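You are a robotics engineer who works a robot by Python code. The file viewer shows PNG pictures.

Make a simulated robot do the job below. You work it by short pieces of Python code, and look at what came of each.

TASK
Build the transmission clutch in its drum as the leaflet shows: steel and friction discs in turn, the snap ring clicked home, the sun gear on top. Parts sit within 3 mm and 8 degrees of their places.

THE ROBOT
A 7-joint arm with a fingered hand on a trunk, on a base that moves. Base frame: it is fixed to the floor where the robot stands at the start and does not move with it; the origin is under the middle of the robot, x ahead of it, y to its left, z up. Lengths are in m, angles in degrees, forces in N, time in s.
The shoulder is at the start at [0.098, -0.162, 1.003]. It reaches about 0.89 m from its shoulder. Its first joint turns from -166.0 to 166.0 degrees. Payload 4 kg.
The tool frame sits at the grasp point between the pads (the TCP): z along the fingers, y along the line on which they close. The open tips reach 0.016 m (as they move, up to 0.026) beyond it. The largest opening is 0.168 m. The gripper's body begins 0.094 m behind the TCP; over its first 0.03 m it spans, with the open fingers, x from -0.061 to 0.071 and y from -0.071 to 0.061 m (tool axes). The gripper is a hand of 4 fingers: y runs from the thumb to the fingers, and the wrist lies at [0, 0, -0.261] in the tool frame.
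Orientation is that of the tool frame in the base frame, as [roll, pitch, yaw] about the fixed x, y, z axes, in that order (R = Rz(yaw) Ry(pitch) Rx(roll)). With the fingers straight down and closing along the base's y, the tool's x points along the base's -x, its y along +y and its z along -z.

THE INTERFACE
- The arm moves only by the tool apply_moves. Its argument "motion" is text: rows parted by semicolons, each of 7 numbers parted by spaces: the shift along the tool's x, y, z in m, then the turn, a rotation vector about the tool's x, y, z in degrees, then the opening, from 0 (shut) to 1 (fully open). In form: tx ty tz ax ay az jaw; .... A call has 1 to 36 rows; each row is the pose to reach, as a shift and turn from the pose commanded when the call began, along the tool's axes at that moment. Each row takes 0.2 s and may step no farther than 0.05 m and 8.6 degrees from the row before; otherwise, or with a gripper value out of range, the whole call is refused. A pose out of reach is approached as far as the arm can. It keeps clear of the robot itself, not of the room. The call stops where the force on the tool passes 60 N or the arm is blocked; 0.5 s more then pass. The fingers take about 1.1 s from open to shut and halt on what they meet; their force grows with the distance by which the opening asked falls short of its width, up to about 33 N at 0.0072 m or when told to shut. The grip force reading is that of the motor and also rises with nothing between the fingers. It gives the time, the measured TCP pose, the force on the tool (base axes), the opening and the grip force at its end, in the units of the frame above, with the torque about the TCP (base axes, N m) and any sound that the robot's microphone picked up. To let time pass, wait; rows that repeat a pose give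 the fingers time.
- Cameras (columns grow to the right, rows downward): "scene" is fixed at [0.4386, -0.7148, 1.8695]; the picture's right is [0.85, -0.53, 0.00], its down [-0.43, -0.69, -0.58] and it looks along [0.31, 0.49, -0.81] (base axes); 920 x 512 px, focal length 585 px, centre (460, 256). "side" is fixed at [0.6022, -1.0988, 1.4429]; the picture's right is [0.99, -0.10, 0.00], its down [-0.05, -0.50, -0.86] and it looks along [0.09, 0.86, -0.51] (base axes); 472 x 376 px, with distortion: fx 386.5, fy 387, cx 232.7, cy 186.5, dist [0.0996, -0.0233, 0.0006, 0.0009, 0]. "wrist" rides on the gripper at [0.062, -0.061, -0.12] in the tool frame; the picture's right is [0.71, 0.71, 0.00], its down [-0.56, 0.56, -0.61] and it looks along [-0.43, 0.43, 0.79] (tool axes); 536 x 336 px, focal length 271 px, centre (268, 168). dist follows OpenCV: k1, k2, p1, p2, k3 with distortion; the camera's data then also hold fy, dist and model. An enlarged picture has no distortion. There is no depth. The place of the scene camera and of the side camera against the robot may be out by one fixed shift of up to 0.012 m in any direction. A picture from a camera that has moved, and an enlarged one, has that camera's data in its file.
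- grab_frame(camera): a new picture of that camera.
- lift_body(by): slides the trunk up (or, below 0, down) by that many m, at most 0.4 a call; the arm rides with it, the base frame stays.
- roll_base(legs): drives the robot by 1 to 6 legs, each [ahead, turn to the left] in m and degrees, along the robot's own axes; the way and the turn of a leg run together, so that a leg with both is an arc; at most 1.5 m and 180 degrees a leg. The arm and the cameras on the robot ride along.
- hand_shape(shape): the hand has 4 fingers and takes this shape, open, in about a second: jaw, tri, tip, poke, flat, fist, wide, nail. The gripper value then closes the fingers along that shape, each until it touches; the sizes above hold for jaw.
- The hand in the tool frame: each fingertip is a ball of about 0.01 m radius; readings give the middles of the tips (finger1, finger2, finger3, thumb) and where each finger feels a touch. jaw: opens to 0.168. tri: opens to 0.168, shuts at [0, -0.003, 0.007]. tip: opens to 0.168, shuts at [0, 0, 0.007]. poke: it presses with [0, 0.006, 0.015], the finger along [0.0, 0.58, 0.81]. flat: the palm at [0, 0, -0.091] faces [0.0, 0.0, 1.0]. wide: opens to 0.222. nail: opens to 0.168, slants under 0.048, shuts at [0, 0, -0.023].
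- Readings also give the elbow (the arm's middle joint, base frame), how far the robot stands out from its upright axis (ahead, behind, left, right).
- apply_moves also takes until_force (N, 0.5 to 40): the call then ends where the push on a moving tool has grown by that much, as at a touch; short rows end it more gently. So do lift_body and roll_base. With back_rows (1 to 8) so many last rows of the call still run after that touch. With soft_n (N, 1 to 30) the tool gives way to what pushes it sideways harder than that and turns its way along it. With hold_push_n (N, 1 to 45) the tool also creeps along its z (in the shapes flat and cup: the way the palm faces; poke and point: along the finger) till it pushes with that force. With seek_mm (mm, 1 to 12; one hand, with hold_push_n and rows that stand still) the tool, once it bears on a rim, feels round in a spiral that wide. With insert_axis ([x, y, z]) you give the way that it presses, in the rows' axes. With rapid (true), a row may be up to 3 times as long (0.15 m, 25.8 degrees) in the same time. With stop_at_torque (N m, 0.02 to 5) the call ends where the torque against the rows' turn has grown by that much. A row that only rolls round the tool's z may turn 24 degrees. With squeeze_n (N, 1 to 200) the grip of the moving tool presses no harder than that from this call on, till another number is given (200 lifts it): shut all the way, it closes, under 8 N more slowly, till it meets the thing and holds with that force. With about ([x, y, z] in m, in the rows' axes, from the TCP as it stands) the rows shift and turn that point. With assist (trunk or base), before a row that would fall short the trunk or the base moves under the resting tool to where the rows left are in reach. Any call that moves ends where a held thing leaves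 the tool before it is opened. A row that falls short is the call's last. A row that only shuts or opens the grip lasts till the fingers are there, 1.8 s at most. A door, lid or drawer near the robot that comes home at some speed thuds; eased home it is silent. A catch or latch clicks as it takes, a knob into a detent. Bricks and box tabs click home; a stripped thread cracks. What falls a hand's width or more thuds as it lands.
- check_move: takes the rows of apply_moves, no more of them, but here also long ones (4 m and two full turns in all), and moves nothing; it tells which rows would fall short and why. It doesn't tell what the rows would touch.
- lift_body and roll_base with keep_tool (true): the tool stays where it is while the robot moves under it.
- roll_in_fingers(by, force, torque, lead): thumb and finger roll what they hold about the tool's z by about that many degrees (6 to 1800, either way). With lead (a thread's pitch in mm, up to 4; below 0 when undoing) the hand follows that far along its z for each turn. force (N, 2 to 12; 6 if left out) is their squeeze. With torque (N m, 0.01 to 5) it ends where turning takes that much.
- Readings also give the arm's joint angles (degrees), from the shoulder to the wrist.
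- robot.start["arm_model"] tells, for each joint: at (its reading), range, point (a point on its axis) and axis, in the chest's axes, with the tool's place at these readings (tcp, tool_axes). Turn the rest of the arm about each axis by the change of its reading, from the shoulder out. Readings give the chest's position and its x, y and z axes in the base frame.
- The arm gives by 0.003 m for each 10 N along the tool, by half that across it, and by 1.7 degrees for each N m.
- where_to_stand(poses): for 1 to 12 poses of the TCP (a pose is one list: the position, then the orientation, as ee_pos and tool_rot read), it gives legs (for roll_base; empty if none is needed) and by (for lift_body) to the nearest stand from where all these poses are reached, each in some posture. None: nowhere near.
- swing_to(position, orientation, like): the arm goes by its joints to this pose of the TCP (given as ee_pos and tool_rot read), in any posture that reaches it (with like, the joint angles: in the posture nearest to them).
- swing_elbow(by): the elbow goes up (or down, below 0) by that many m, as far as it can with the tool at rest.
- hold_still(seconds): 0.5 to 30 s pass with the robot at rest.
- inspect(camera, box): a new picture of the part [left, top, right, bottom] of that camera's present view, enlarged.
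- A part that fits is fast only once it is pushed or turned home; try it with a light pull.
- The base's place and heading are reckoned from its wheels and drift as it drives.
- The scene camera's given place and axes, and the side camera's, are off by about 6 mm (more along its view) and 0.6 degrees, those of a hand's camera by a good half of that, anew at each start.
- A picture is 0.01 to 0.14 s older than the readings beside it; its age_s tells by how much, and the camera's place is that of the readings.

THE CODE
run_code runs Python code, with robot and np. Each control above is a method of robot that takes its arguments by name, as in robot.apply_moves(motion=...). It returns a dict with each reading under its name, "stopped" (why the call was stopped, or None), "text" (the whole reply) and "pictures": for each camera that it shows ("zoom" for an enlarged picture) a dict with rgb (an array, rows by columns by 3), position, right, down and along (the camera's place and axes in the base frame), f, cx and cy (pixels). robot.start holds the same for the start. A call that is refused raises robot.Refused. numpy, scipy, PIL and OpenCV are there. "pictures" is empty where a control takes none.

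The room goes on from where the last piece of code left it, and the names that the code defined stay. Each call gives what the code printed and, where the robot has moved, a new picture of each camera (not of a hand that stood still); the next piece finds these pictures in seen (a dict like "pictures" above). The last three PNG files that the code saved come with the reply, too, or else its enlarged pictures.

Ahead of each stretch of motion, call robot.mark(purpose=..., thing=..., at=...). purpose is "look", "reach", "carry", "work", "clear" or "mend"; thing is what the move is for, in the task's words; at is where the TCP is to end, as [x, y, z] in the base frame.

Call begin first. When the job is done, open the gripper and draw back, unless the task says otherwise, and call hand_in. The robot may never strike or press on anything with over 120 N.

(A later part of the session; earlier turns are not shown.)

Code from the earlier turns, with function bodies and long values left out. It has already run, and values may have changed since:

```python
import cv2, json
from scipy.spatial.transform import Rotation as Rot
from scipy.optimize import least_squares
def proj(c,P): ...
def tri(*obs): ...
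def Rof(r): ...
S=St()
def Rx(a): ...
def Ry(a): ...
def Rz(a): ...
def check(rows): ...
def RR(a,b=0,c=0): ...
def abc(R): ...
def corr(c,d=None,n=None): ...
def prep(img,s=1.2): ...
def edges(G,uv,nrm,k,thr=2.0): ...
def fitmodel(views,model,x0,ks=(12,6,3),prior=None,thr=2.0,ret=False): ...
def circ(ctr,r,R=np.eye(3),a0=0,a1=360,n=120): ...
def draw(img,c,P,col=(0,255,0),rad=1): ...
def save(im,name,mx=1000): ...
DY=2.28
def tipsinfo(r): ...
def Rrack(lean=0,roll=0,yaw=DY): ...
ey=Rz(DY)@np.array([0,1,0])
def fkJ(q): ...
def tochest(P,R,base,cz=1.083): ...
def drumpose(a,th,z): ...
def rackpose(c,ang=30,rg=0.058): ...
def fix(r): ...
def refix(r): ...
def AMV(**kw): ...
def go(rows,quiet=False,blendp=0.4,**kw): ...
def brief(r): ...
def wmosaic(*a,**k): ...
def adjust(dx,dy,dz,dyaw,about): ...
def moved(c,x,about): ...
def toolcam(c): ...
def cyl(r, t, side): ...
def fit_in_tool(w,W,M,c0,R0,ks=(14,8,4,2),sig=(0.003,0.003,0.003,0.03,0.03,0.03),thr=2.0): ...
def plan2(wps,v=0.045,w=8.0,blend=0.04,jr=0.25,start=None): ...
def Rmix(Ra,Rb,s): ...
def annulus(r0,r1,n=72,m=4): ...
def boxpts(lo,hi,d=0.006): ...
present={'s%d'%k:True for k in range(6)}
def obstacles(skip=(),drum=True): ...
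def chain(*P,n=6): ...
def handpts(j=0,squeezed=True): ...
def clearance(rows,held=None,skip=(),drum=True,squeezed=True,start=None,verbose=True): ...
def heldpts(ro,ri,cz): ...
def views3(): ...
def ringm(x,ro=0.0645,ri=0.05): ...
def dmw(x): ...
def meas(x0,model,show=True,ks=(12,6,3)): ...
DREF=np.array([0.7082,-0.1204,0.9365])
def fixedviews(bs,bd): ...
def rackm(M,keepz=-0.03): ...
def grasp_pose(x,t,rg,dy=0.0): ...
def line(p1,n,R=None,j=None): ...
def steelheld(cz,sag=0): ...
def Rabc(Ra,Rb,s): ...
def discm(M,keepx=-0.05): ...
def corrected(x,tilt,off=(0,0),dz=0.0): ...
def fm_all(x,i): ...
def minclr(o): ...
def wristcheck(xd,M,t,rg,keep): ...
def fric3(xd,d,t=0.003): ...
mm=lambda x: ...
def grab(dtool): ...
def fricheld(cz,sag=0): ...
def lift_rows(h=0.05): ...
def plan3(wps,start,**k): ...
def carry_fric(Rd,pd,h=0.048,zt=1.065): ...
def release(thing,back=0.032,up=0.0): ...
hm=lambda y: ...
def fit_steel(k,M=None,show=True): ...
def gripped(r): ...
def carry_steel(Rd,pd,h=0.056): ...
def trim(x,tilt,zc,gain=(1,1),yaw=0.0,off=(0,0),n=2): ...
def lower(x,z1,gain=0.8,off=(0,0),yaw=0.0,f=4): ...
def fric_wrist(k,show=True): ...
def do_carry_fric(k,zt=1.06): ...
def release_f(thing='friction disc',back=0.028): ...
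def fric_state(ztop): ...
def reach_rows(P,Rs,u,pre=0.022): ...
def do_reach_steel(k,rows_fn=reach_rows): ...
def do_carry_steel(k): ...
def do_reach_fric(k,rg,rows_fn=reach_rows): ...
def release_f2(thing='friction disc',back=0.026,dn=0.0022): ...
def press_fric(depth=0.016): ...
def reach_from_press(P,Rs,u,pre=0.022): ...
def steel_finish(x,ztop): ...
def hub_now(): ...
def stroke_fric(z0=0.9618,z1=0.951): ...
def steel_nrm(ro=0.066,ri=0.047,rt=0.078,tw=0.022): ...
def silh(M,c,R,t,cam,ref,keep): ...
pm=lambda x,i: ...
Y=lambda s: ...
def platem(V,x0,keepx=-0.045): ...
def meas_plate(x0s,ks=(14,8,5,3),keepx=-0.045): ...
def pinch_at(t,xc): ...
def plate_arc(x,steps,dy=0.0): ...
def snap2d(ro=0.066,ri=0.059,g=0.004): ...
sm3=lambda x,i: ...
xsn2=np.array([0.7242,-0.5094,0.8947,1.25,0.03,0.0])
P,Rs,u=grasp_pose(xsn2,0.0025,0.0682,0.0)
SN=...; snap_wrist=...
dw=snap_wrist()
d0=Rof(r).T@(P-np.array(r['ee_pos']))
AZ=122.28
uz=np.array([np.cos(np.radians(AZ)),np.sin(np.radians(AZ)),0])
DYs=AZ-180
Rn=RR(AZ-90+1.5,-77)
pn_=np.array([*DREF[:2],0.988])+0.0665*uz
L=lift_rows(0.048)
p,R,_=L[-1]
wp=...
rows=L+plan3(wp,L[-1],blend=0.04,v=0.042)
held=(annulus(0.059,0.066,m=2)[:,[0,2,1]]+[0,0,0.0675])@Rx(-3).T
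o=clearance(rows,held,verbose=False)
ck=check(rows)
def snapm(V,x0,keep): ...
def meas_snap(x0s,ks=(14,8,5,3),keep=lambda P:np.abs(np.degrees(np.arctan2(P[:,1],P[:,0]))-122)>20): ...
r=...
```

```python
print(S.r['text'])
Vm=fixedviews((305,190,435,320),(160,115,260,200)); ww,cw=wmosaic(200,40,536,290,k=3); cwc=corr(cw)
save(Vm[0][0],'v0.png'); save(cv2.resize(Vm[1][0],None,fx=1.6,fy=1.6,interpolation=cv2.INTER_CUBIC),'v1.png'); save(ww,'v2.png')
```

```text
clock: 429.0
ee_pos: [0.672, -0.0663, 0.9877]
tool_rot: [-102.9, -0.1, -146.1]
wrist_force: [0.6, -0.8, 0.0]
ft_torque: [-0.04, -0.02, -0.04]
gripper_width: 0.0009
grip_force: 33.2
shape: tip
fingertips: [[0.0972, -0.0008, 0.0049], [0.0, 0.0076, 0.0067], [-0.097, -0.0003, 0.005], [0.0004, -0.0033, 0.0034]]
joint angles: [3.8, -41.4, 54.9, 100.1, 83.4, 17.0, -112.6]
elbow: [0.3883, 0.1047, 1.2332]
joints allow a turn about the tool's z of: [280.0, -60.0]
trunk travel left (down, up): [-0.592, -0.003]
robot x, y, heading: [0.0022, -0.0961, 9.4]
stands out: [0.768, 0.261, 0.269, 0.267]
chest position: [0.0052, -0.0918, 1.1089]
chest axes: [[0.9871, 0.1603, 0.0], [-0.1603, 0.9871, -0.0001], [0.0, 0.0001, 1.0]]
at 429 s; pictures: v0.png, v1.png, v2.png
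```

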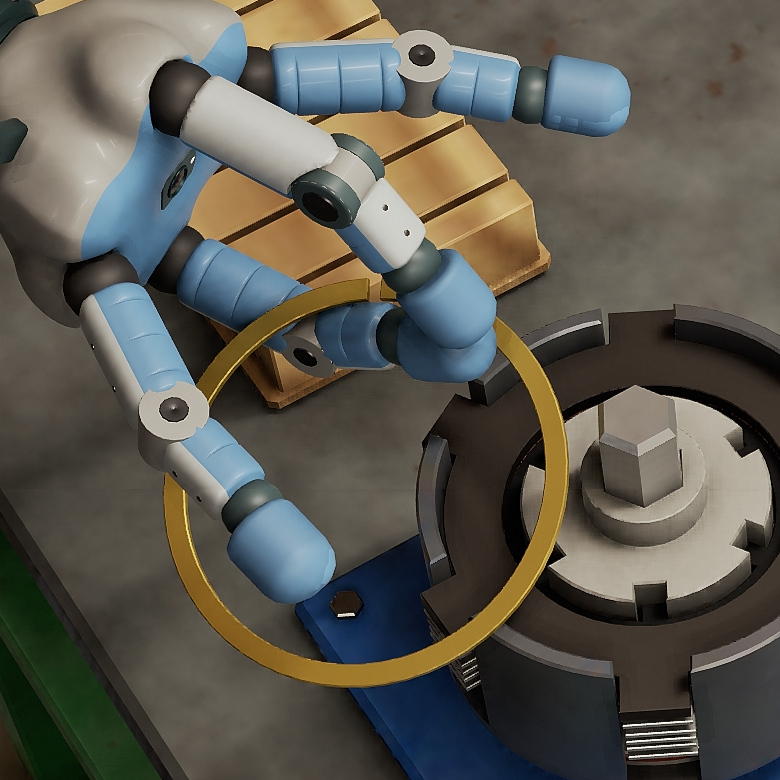

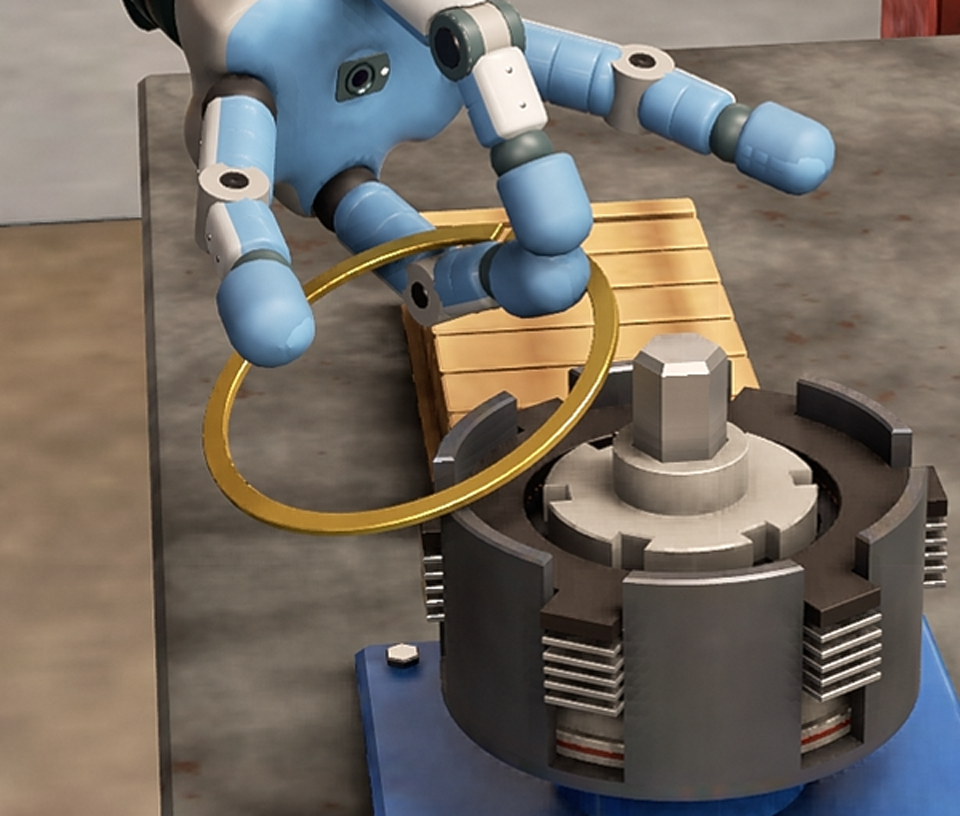

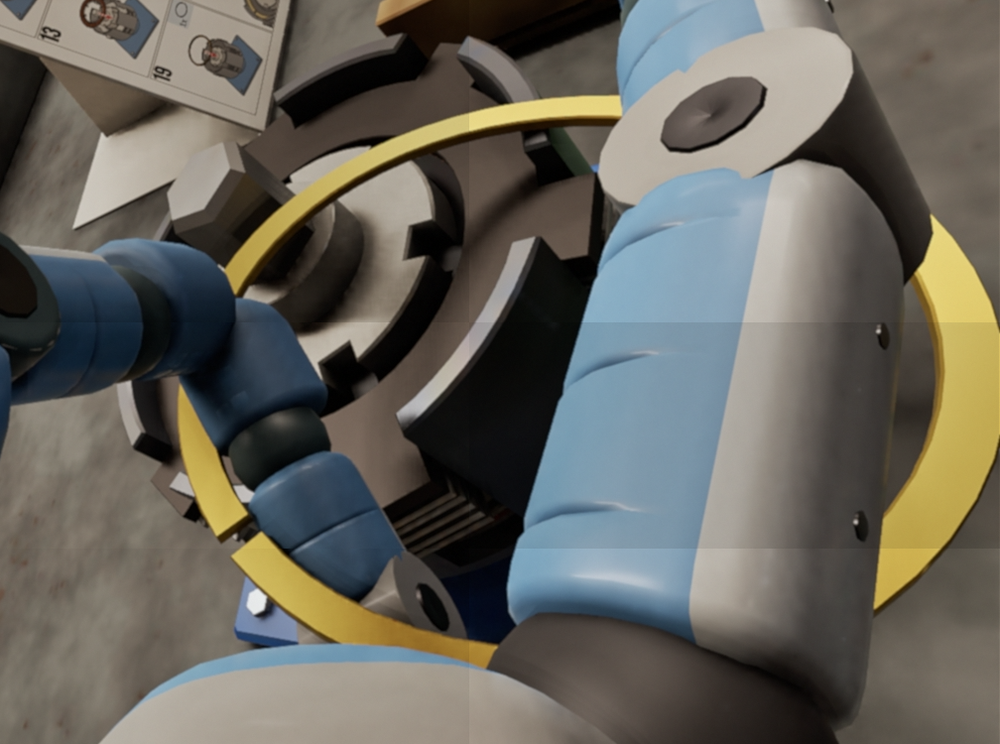

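```python
Vm3=Vm+[(ww,cwc)]
gp,e=tri((Vm[0][1],(374,290)),(Vm[1][1],(507/1.6,232/1.6)),(cwc,(241,536))); print('gap',gp,e)
def ringpose(x): return x[:3],Rot.from_rotvec(x[3:6]).as_matrix()
# coarse fit from hand-picked band-centre points
pk=[[(175,500),(200,610),(280,668),(360,675),(470,640),(540,545),(557,450),(530,365),(300,303),(225,362)],
    [(np.array(p)/1.6) for p in [(215,440),(240,500),(330,523),(450,497),(540,440),(600,345),(605,300),(430,242),(330,282)]],
    [(300,205),(450,128),(580,108),(975,370),(940,520),(400,635),(280,580),(200,460)]]
def coarse(x):
    c,R=ringpose(x); Pc=circ(c,0.0625,R,n=720)[0]; res=[]
    for (w,cam),pts in zip(Vm3,pk):
        uv=proj(cam,Pc); res+=[np.linalg.norm(uv-np.array(p),axis=1).min()/cam['f']*np.linalg.norm(c-cam['pos'])*1000 for p in pts]
    return np.r_[res,(c+R@[0,0.0625,0]-gp)*500]
best=None
for rv in ([0.4,-0.3,0],[0.3,0,0.2],[0.2,-0.4,0]):
    s=least_squares(coarse,np.r_[0.625,-0.09,0.962,rv],x_scale=[.001]*3+[.02]*3,diff_step=1e-3)
    if best is None or s.cost<best.cost: best=s
xr=best.x; print(best.cost,xr); c,R=ringpose(xr); print('normal',R[:,2],'tilt',np.degrees(np.arccos(R[2,2])))
Pc=circ(c,0.0625,R,n=72)[0]
for a,p in zip(range(0,360,5),Pc):
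    if a%15==0: print(a,p.round(4),'drum r %.4f az %.0f'%(np.linalg.norm(p[:2]-DREF[:2]),np.degrees(np.arctan2(*(p[:2]-DREF[:2])[::-1]))%360),'tool',(Rof(S.r).T@(p-S.r['ee_pos'])).round(4))
for i,(w,cam) in enumerate(Vm3): save(draw(w,cam,Pc,(255,0,0),2),'v%d.png'%i)
```

```text
gap [ 0.6623 -0.0339  0.9752] [0.0011 0.0008 0.0006]
21.736144981567843 [ 0.6299 -0.0827  0.9516  0.3238 -0.2832 -0.5698]
normal [-0.3481 -0.2197  0.9113] tilt 24.308476079634044
0 [ 0.6803 -0.1181  0.9623] drum r 0.0280 az 175 tool [0.022  0.0142 0.0521]
15 [ 0.6863 -0.1041  0.968 ] drum r 0.0273 az 143 tool [0.0092 0.0105 0.0427]
30 [ 0.6885 -0.0885  0.9726] drum r 0.0375 az 122 tool [-0.0013  0.0086  0.0303]
45 [ 0.6867 -0.0726  0.9757] drum r 0.0524 az 114 tool [-0.0087  0.0087  0.0158]
60 [ 0.681  -0.0574  0.9772] drum r 0.0686 az 113 tool [-0.0124  0.0107  0.    ]
75 [ 0.6718 -0.0439  0.977 ] drum r 0.0847 az 115 tool [-0.0124  0.0146 -0.0158]
90 [ 0.6598 -0.0331  0.975 ] drum r 0.0998 az 119 tool [-0.0084  0.0201 -0.0307]
105 [ 0.6457 -0.0256  0.9714] drum r 0.1135 az 123 tool [-0.0009  0.0267 -0.0436]
120 [ 0.6306 -0.022   0.9665] drum r 0.1253 az 128 tool [ 0.0096  0.034  -0.0536]
135 [ 0.6154 -0.0226  0.9606] drum r 0.1348 az 133 tool [ 0.0225  0.0416 -0.0601]
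150 [ 0.6012 -0.0272  0.954 ] drum r 0.1419 az 139 tool [ 0.0369  0.049  -0.0626]
165 [ 0.589  -0.0357  0.9473] drum r 0.1463 az 145 tool [ 0.0517  0.0555 -0.0609]
180 [ 0.5795 -0.0473  0.9409] drum r 0.1480 az 150 tool [ 0.0661  0.0608 -0.0552]
195 [ 0.5735 -0.0613  0.9352] drum r 0.1471 az 156 tool [ 0.0789  0.0645 -0.0458]
210 [ 0.5713 -0.0769  0.9306] drum r 0.1437 az 162 tool [ 0.0894  0.0664 -0.0334]
225 [ 0.5731 -0.0928  0.9275] drum r 0.1379 az 168 tool [ 0.0967  0.0663 -0.0189]
240 [ 0.5788 -0.108   0.926 ] drum r 0.1300 az 175 tool [ 0.1005  0.0642 -0.0031]
255 [ 0.588  -0.1215  0.9262] drum r 0.1202 az 181 tool [0.1004 0.0603 0.0127]
270 [ 0.6    -0.1323  0.9282] drum r 0.1089 az 186 tool [0.0965 0.0549 0.0276]
285 [ 0.614  -0.1398  0.9318] drum r 0.0961 az 192 tool [0.089  0.0483 0.0405]
300 [ 0.6292 -0.1434  0.9367] drum r 0.0823 az 196 tool [0.0785 0.0409 0.0505]
315 [ 0.6444 -0.1428  0.9426] drum r 0.0677 az 199 tool [0.0656 0.0333 0.057 ]
330 [ 0.6586 -0.1382  0.9492] drum r 0.0527 az 200 tool [0.0512 0.026  0.0595]
345 [ 0.6708 -0.1298  0.9559] drum r 0.0385 az 194 tool [0.0363 0.0195 0.0578]
at 429 s; pictures: v0.png, v1.png, v2.png
```

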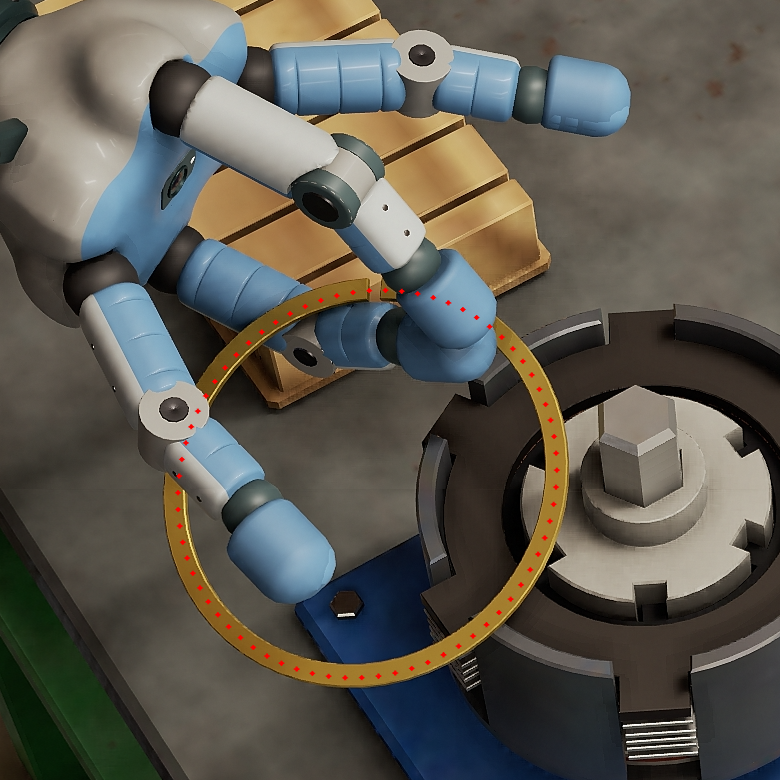

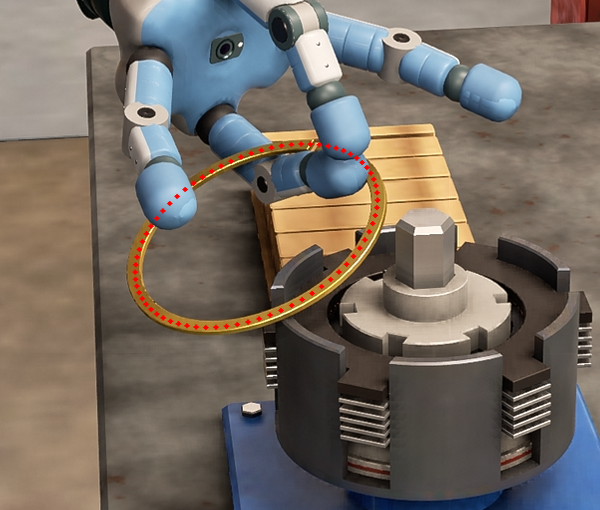

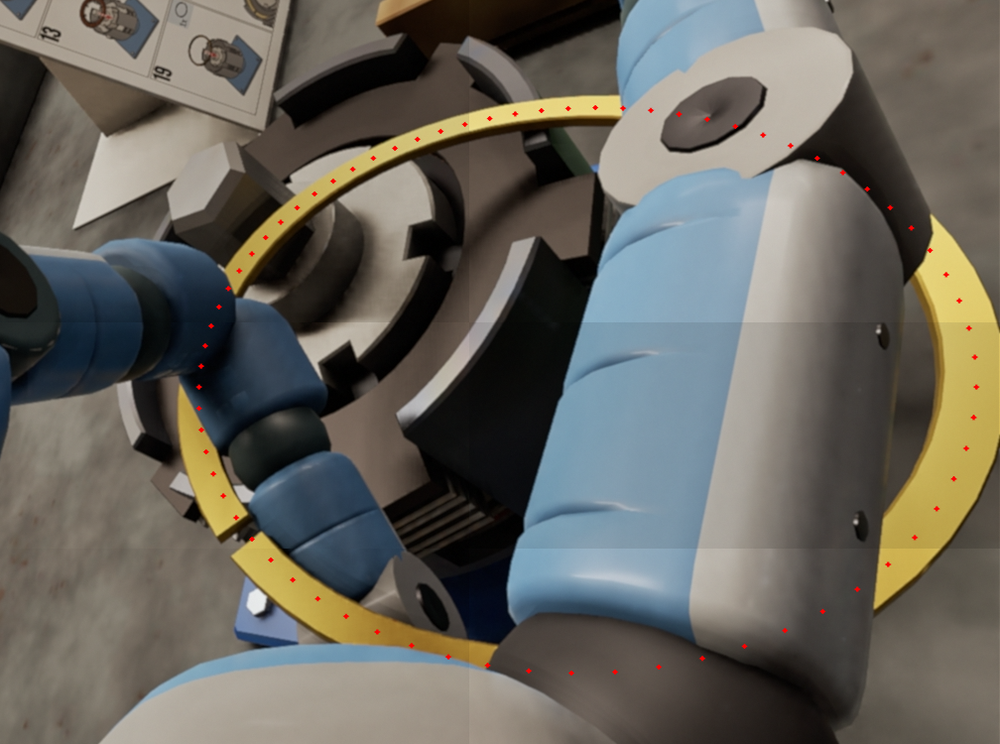

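```python
Rv=RR(DY,0,0); pv=np.array([0.70,-0.075,1.115])
p=S.p.copy(); R=S.R.copy()
rows=plan2([(p+[0.002,0,0.03],Rmix(R,Rv,0.2),0),(p+[0.008,-0.002,0.085],Rmix(R,Rv,0.55),0),(pv,Rv,0)],v=0.014,w=5.5,blend=0.014)
ck=check(rows); print(len(rows),ck)
robot.mark(purpose='mend',thing='snap ring',at=list(pv))
if ck.startswith('every'):
    r=go(rows); tipsinfo(r)
    Vm=fixedviews((330,150,470,320),(165,70,285,200)); ww,cw=wmosaic(130,0,466,290,k=3); cwc=corr(cw)
    save(Vm[0][0],'v0.png'); save(Vm[1][0],'v1.png'); save(ww,'v2.png')
```

```text
17 would fall short: row 12, 13, 14, 15, 16, 17 (row 12: joint 5 at its end (1 is at the shoulder); short by 0.008 m and 5.0 degrees; another posture of the arm reaches the last pose; with assist the robot looks for a place from which the rows are in reach)
fingertips at the last pose, as now bent (base frame): [[0.603, -0.078, 1.109], [0.699, -0.066, 1.109], [0.797, -0.07, 1.11], [0.7, -0.078, 1.112]]
at 429 s; pictures: scene, wrist, side
```

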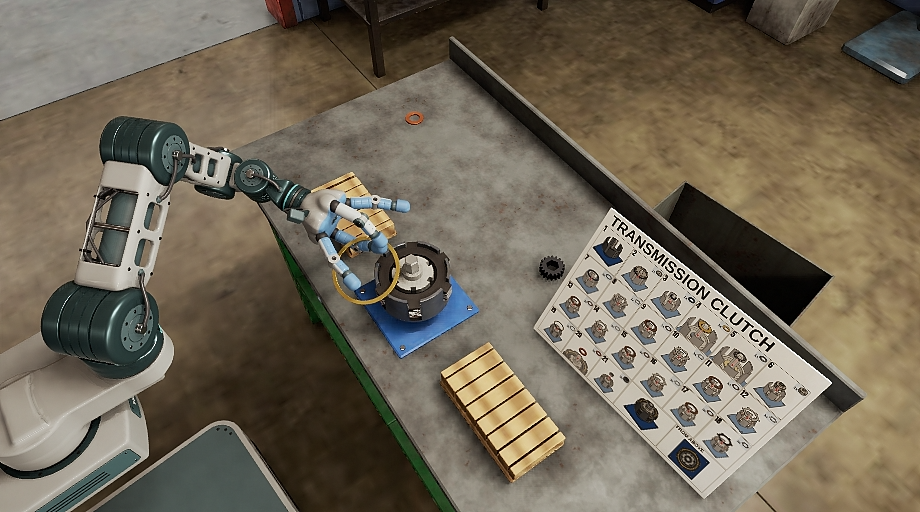

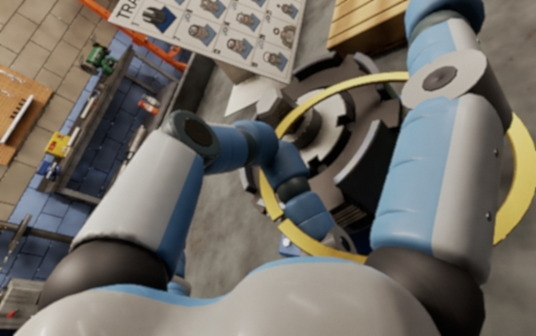

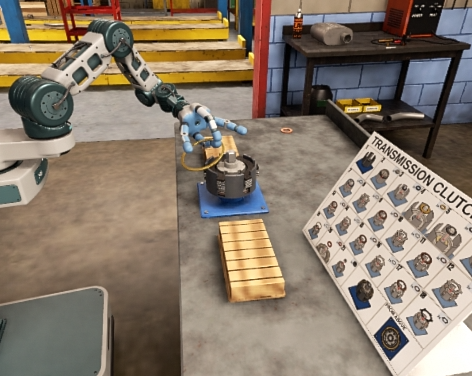

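```python
for cc in (-12,-20,-28):
    Rv=RR(DY,0,cc)
    rows=plan2([(p+[0.002,0,0.03],Rmix(R,Rv,0.2),0),(p+[0.008,-0.002,0.085],Rmix(R,Rv,0.55),0),(pv,Rv,0)],v=0.014,w=5.5,blend=0.014)
    ck=check(rows+[(np.array([0.708,-0.18,1.115]),Rv,0),(np.array([0.708,-0.18,1.06]),Rv,0),(np.array([0.708,-0.09,1.02]),Rv,0),(np.array([0.706,-0.06,0.95]),Rv,0)]); print(cc,len(rows),ck)
```

```text
-12 17 every row is in reach
fingertips at the last pose, as now bent (base frame): [[0.612, -0.063, 0.924], [0.707, -0.051, 0.944], [0.802, -0.055, 0.965], [0.707, -0.063, 0.947]]
-20 17 every row is in reach
fingertips at the last pose, as now bent (base frame): [[0.617, -0.063, 0.912], [0.708, -0.051, 0.944], [0.799, -0.055, 0.978], [0.707, -0.063, 0.947]]
-28 17 every row is in reach
fingertips at the last pose, as now bent (base frame): [[0.623, -0.062, 0.9], [0.708, -0.051, 0.944], [0.794, -0.055, 0.991], [0.707, -0.063, 0.947]]
at 429 s; pictures: scene, wrist, side
```

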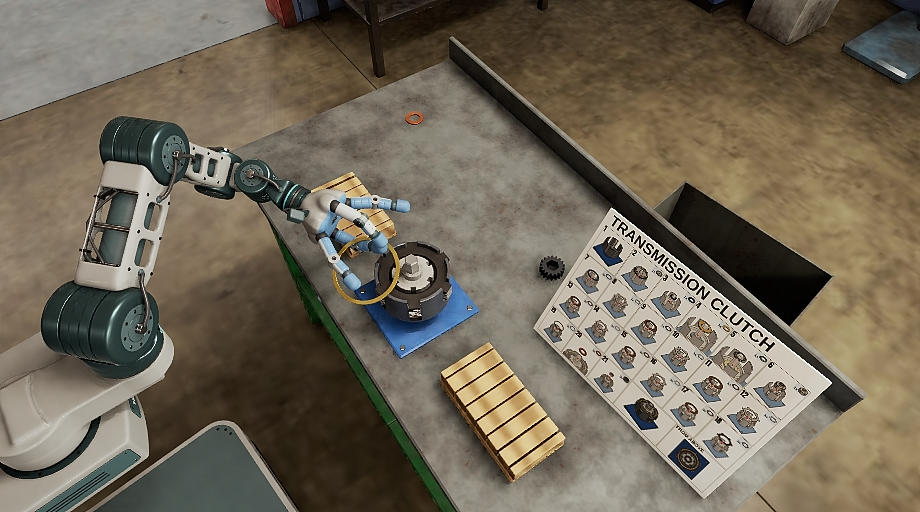

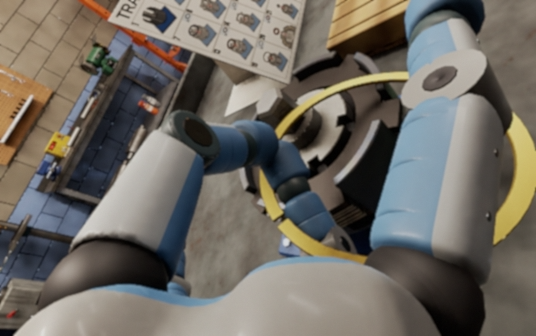

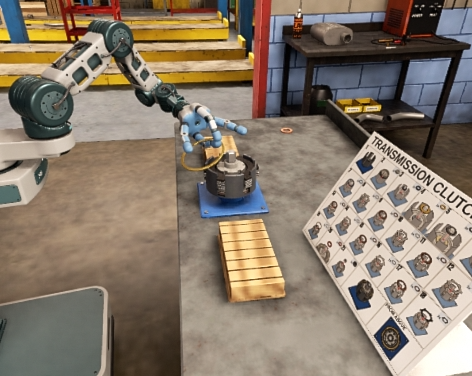

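```python
Rv=RR(DY,0,-15)
rows=plan2([(p+[0.002,0,0.03],Rmix(R,Rv,0.2),0),(p+[0.008,-0.002,0.085],Rmix(R,Rv,0.55),0),(pv,Rv,0)],v=0.014,w=5.5,blend=0.014)
ck=check(rows); print(len(rows),ck)
robot.mark(purpose='mend',thing='snap ring',at=list(pv))
if ck.startswith('every'):
    r=go(rows); tipsinfo(r)
    Vm=fixedviews((330,150,470,320),(165,70,285,200)); ww,cw=wmosaic(130,0,466,290,k=3); cwc=corr(cw)
    save(Vm[0][0],'v0.png'); save(Vm[1][0],'v1.png'); save(ww,'v2.png')
```

```text
17 every row is in reach
fingertips at the last pose, as now bent (base frame): [[0.607, -0.078, 1.085], [0.701, -0.066, 1.109], [0.795, -0.07, 1.135], [0.701, -0.078, 1.112]]
t 432.9 p [0.6992, -0.0736, 1.1152] abc [  2.4   0.  -15. ] F [0.5, -0.4, 0.1] T [-0.04, -0.03, 0.0] w 0.001 g 33.2 q [30.2, -31.2, 22.1, 69.3, 7.2, 73.5, -89.3]
  tips [[0.0972, -0.0008, 0.0049], [0.0003, 0.0073, 0.0063], [-0.097, -0.0003, 0.005], [-0.0008, -0.0011, 0.0025]] touch None
at 433 s; pictures: scene, wrist, side, v0.png, v1.png, v2.png
```

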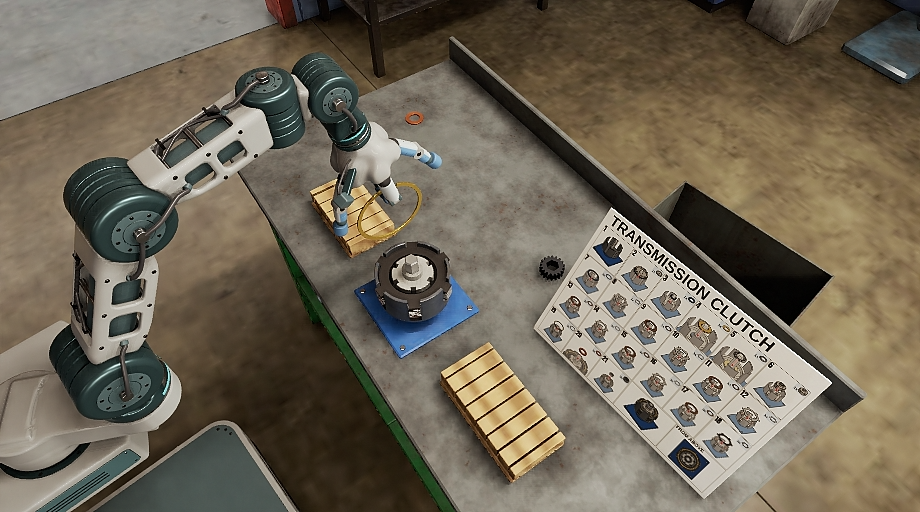

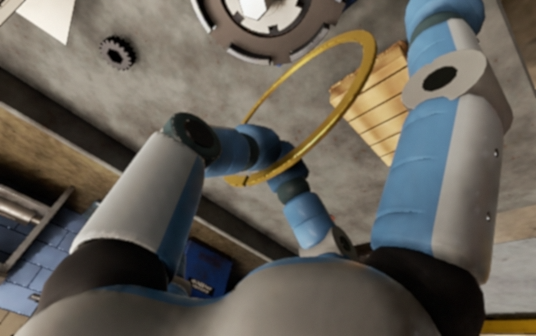

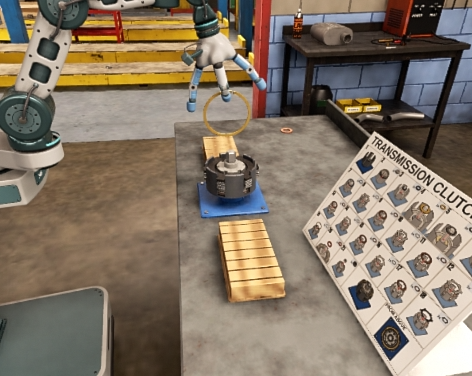

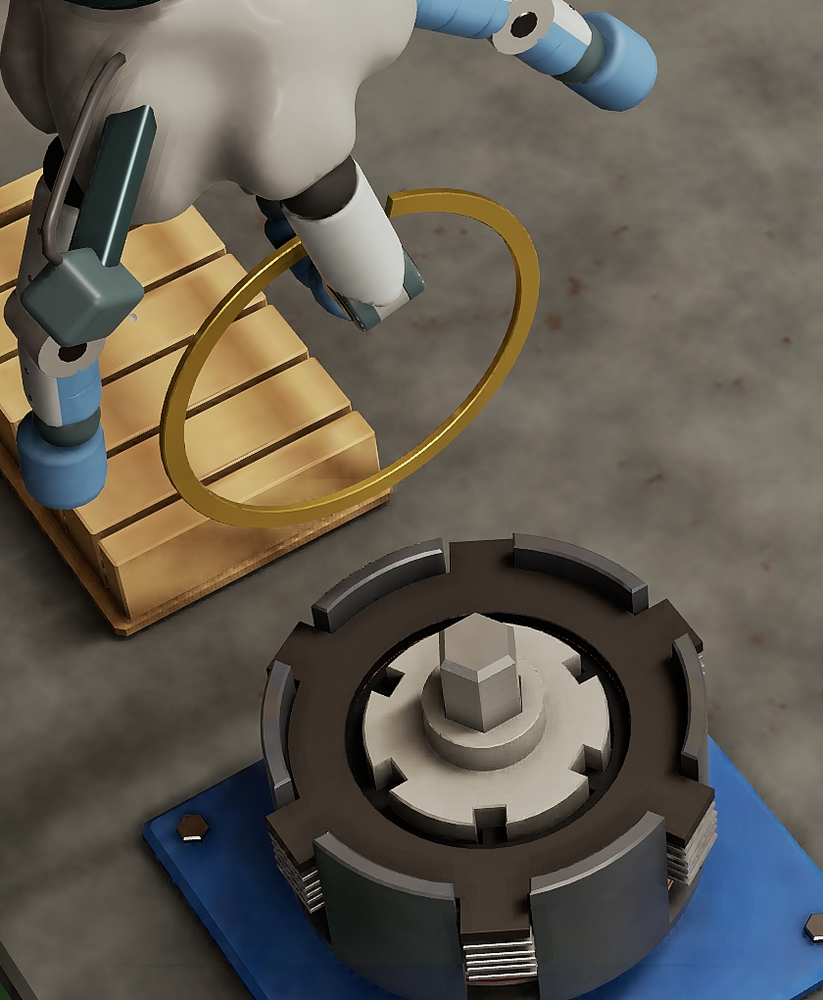

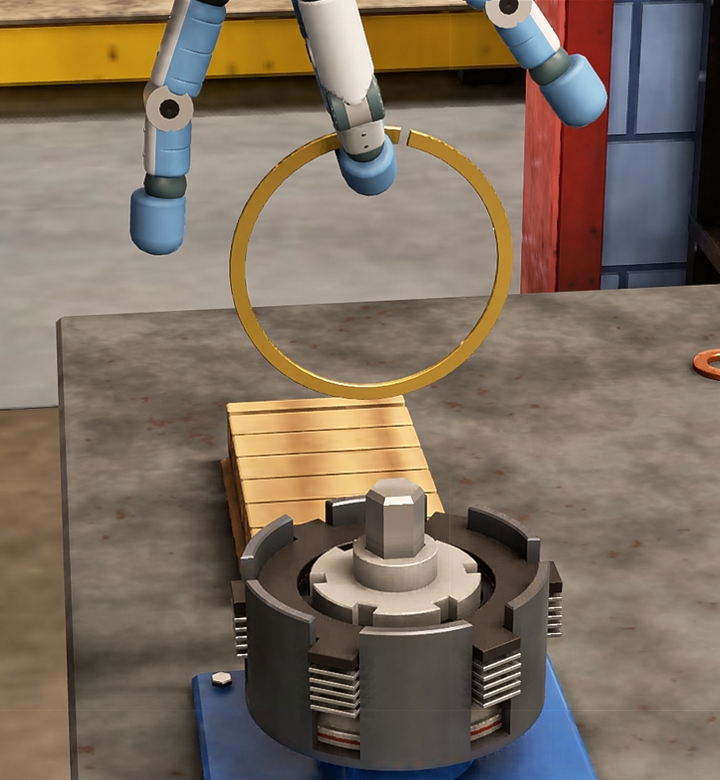

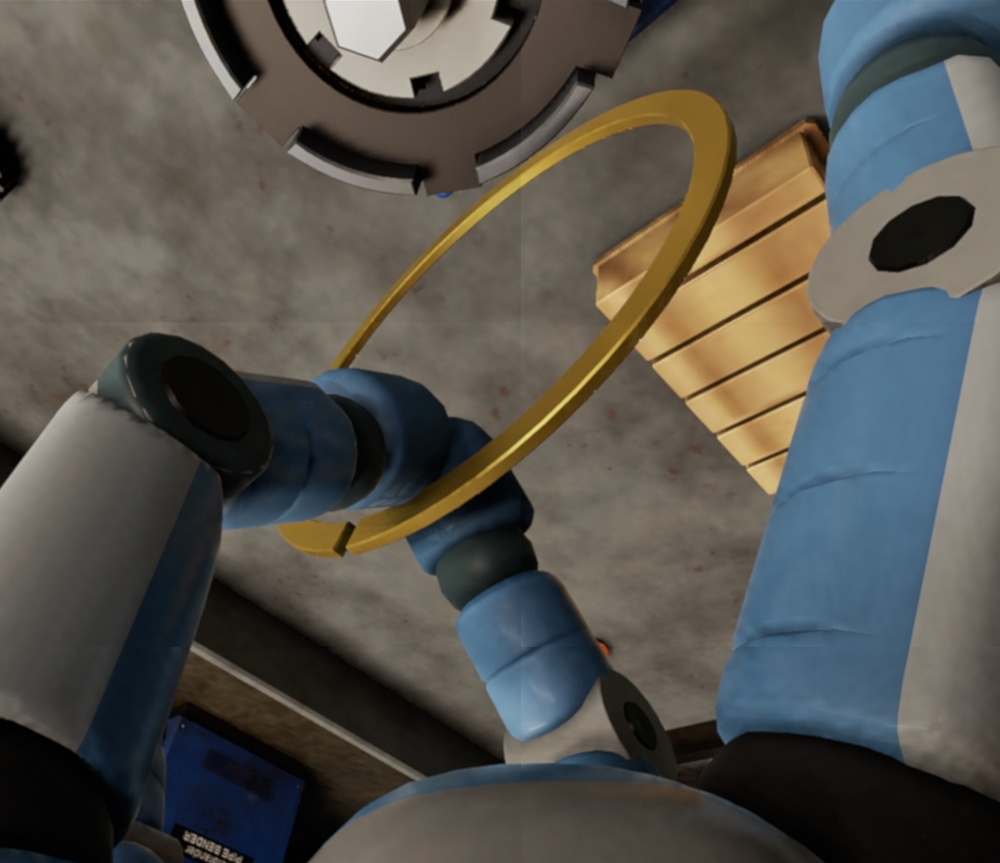

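```python
def snapfit(V,c0,R0,keep=lambda P:P[:,0]>-9,ks=(16,10,5,3),sig=(.01,.01,.01,.2,.2,.2)):
    G=[(prep(w),c) for w,c in V]; x=np.r_[c0,0,0,0]
    for kk in (ks[:2],ks[2:]):
        c1=x[:3].copy(); R1=Rot.from_rotvec(x[3:]).as_matrix()@R0
        m=lambda x,i:silh(SN,x[:3],Rot.from_rotvec(x[3:]).as_matrix()@R0,0.0025,V[i][1],(c1,R1),keep)
        x=fitmodel(G,m,x,ks=kk,prior=lambda x:(x-np.r_[c0,0,0,0])/np.array(sig))
    R=Rot.from_rotvec(x[3:]).as_matrix()@R0
    for i,(w,c) in enumerate(V): save(draw(w,c,m(x,i)[0]),'v%d.png'%i)
    return x[:3],R
Vm3=Vm+[(ww,cwc)]
gp,e=tri((Vm[0][1],np.array((386,207))*1020/1000),(Vm[1][1],(404,137)),(cwc,np.array((344,538))*1008/1000)); print(gp,e)
c0,e=tri((Vm[0][1],np.array((350,357))*1.02),(Vm[1][1],(371,263))); print(c0,e)
cr,Rr=snapfit(Vm3,c0,Rrack(0,-15))
print('centre',cr,'normal',Rr[:,2],'gap dir',Rr[:,1],'gap pt',cr+0.0625*Rr[:,1])
print('in tool',Rof(S.r).T@(cr-S.r['ee_pos']),'world rel',cr-S.r['ee_pos'])
```

```text
[ 0.7179 -0.072   1.1245] [0.0014 0.0008 0.001 ]
[ 0.7024 -0.0654  1.0628] [0.0002 0.0002]
fit [ 0.7027 -0.0688  1.0614  0.002  -0.0103  0.0079] n 674 inl 343 med 1.43
fit [ 0.7027 -0.0693  1.0619  0.0101 -0.0171  0.0055] n 600 inl 473 med 0.55
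centre [ 0.7027 -0.0693  1.0619] normal [ 0.0454 -0.9989 -0.0094] gap dir [0.2421 0.0019 0.9703] gap pt [ 0.7178 -0.0692  1.1225]
in tool [0.0103 0.0041 0.0524] world rel [ 0.0035  0.0043 -0.0533]
at 433 s; pictures: v0.png, v1.png, v2.png
```

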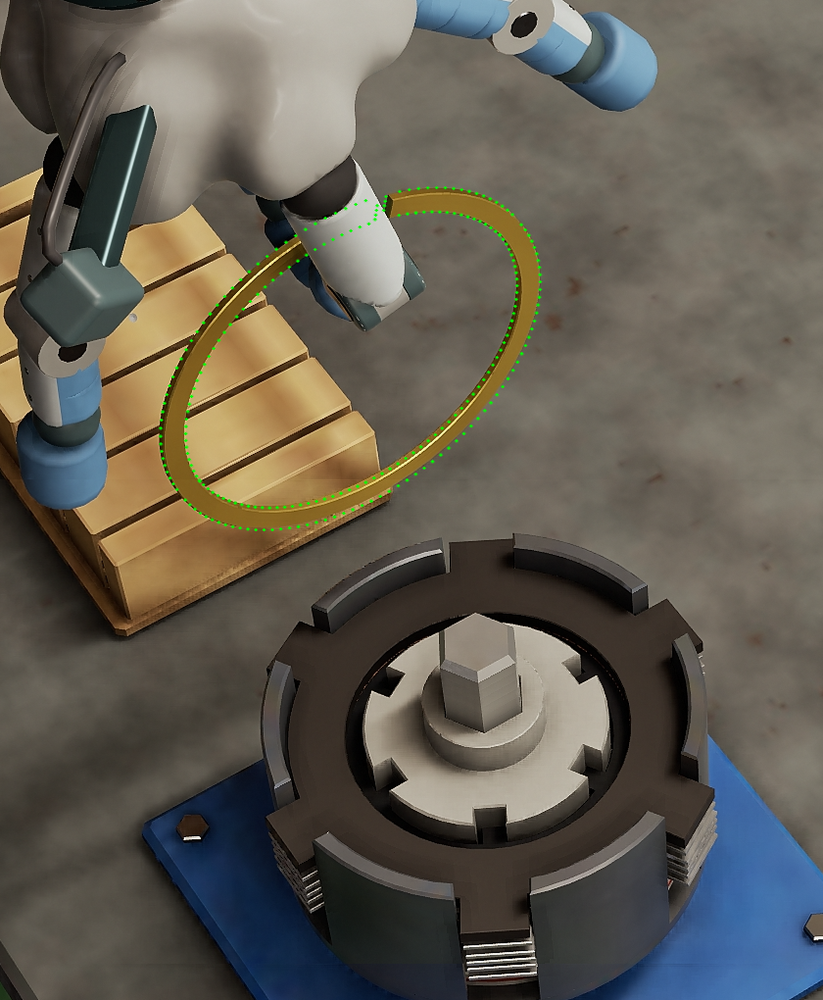

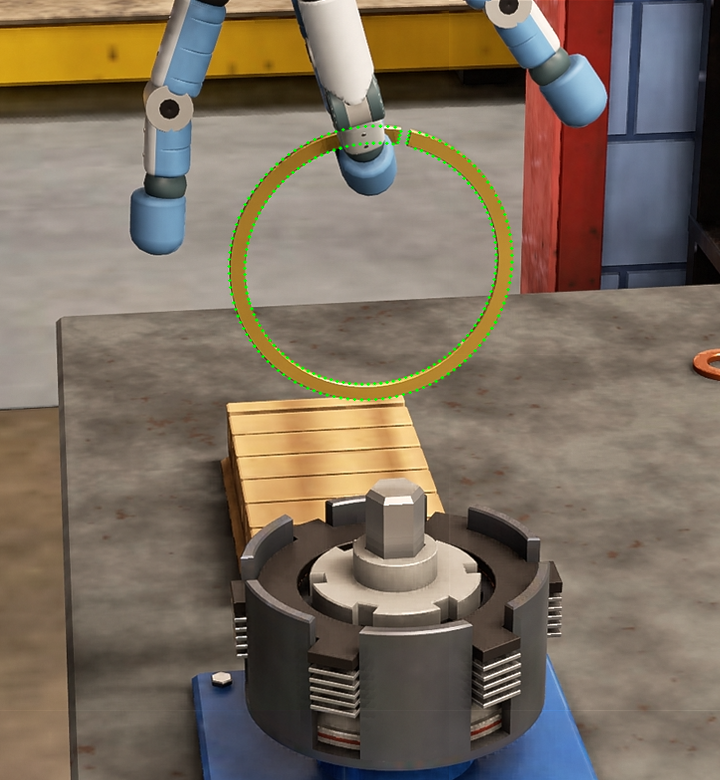

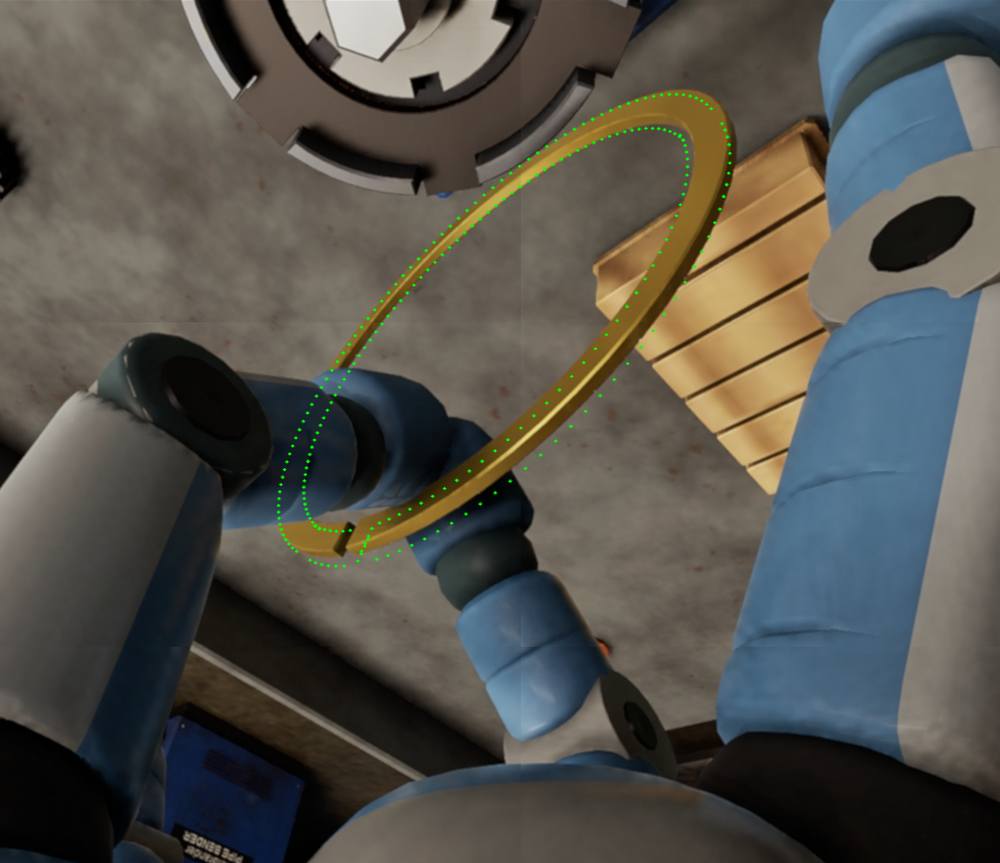

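```python
A=106.3; un=np.array([np.cos(np.radians(A)),np.sin(np.radians(A)),0]); ut=np.array([un[1],-un[0],0]); C0=np.array([*DREF[:2],0])
Rh=RR(A-90,0,-15)
hook=0.0035*ut+0.005*un+np.array([0,0,0.0092])
pl=C0-0.0545*un+[0,0,0.9242+0.1285+0.001]-hook; print(pl)
rows=plan2([([*(S.p[:2]*0.45+pl[:2]*0.55),1.113],Rmix(S.R,Rh,0.7),0),(pl+[0,0,0.055],Rh,0),(pl,Rh,0)],v=0.016,w=4,blend=0.016)
ck=check(rows); print(len(rows),ck)
robot.mark(purpose='carry',thing='snap ring',at=list(pl))
if ck.startswith('every'):
    r=go(rows); tipsinfo(r)
    Vm=fixedviews((350,190,490,340),(180,100,290,215))
    cr,Rr=snapfit(Vm,np.array(r['ee_pos'])+hook-[0,0,0.0625]-0.001*un,Rrack(0,-14,A-90))
    print('centre rel',(cr-C0)@un,(cr-C0)@ut,cr[2],'normal',Rr[:,2]@un,Rr[:,2]@ut,Rr[2,2],'bottom',(cr-0.066*np.cross(Rr[:,2],ut)*np.sign(np.cross(Rr[:,2],ut)[2])-C0)@un)
```

```text
[ 0.7215 -0.1785  1.0445]
12 every row is in reach
fingertips at the last pose, as now bent (base frame): [[0.633, -0.204, 1.014], [0.721, -0.171, 1.038], [0.813, -0.152, 1.064], [0.723, -0.179, 1.042]]
t 435.7 p [0.7211, -0.1794, 1.0442] abc [ 16.5   0.1 -15.1] F [0.0, -0.3, -1.1] T [0.0, 0.01, 0.01] w 0.0006 g 15.9 q [44.2, -30.2, 32.6, 67.5, -13.2, 65.3, -98.5]
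  tips [[0.0972, -0.0008, 0.0049], [0.0003, 0.0073, 0.0063], [-0.097, -0.0003, 0.005], [-0.0008, -0.0019, 0.0022]] touch None
fit [ 0.7202 -0.1752  0.9907  0.0065 -0.0087  0.0144] n 457 inl 299 med 0.78
fit [ 0.7201 -0.1753  0.9908  0.0055 -0.0054  0.0141] n 442 inl 385 med 0.46
centre rel -0.05605893976284598 -0.00396899305301073 0.9907631365389722 normal -0.9998940821749154 0.01406299364002289 -0.003749218780488477 bottom -0.05581149132333372
at 436 s; pictures: scene, wrist, side, v0.png, v1.png
```

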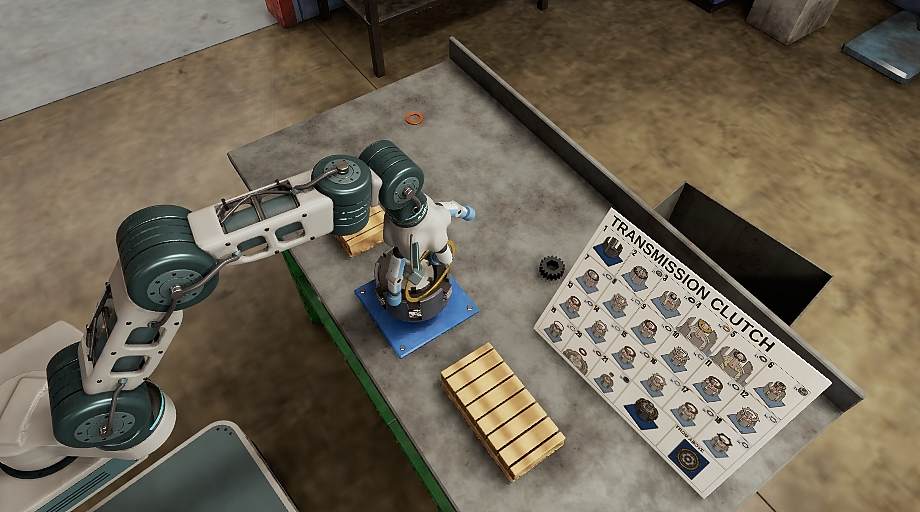

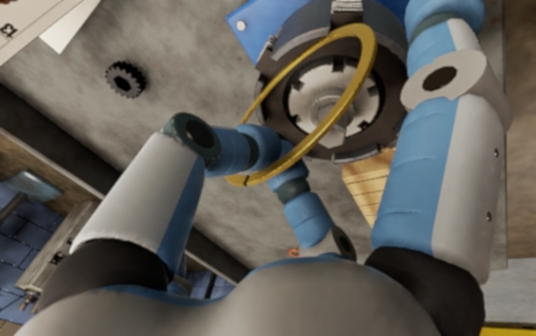

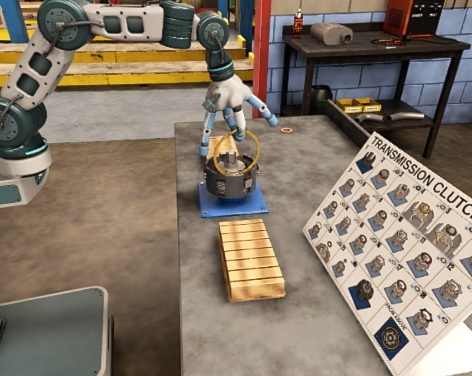

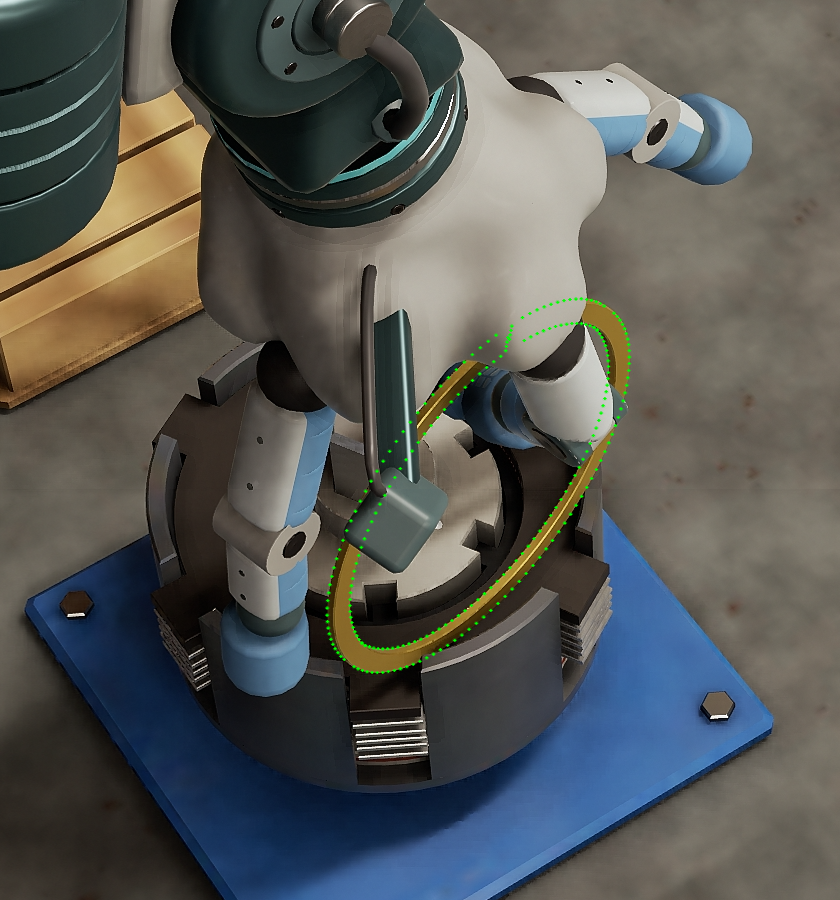

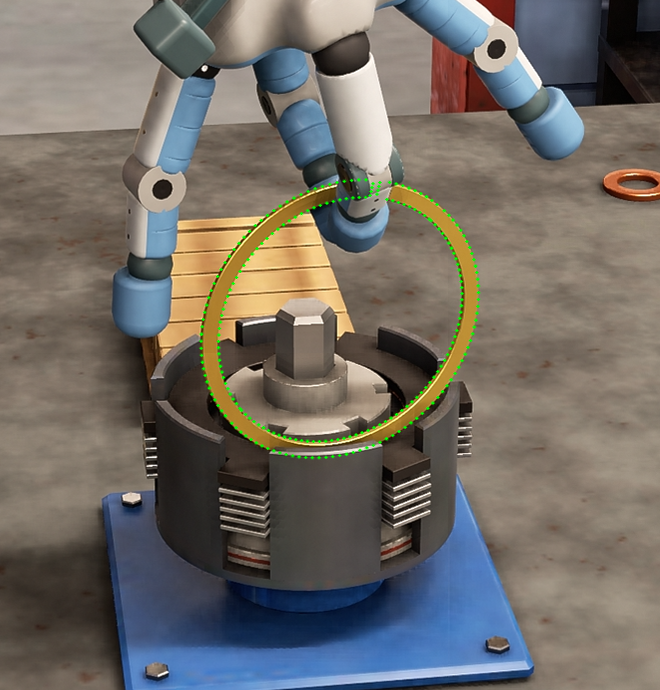

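```python
print(S.p,S.j,A,un,ut,C0,hook)
V=fixedviews((355,180,495,335),(175,95,295,215))
from PIL import Image
for k,(im,cam) in enumerate(V):
    Image.fromarray(im).save(f'/tmp/v{k}.png')
w=robot.grab_frame(camera='wrist')
Image.fromarray(w['pictures']['wrist']['rgb']).save('/tmp/w.png')
```

```text
[ 0.7214 -0.1788  1.0445] 0.0 106.3 [-0.2807  0.9598  0.    ] [0.9598 0.2807 0.    ] [ 0.7082 -0.1204  0.    ] [0.002  0.0058 0.0092]
at 436 s; pictures: v0.png, v1.png, w.png
```

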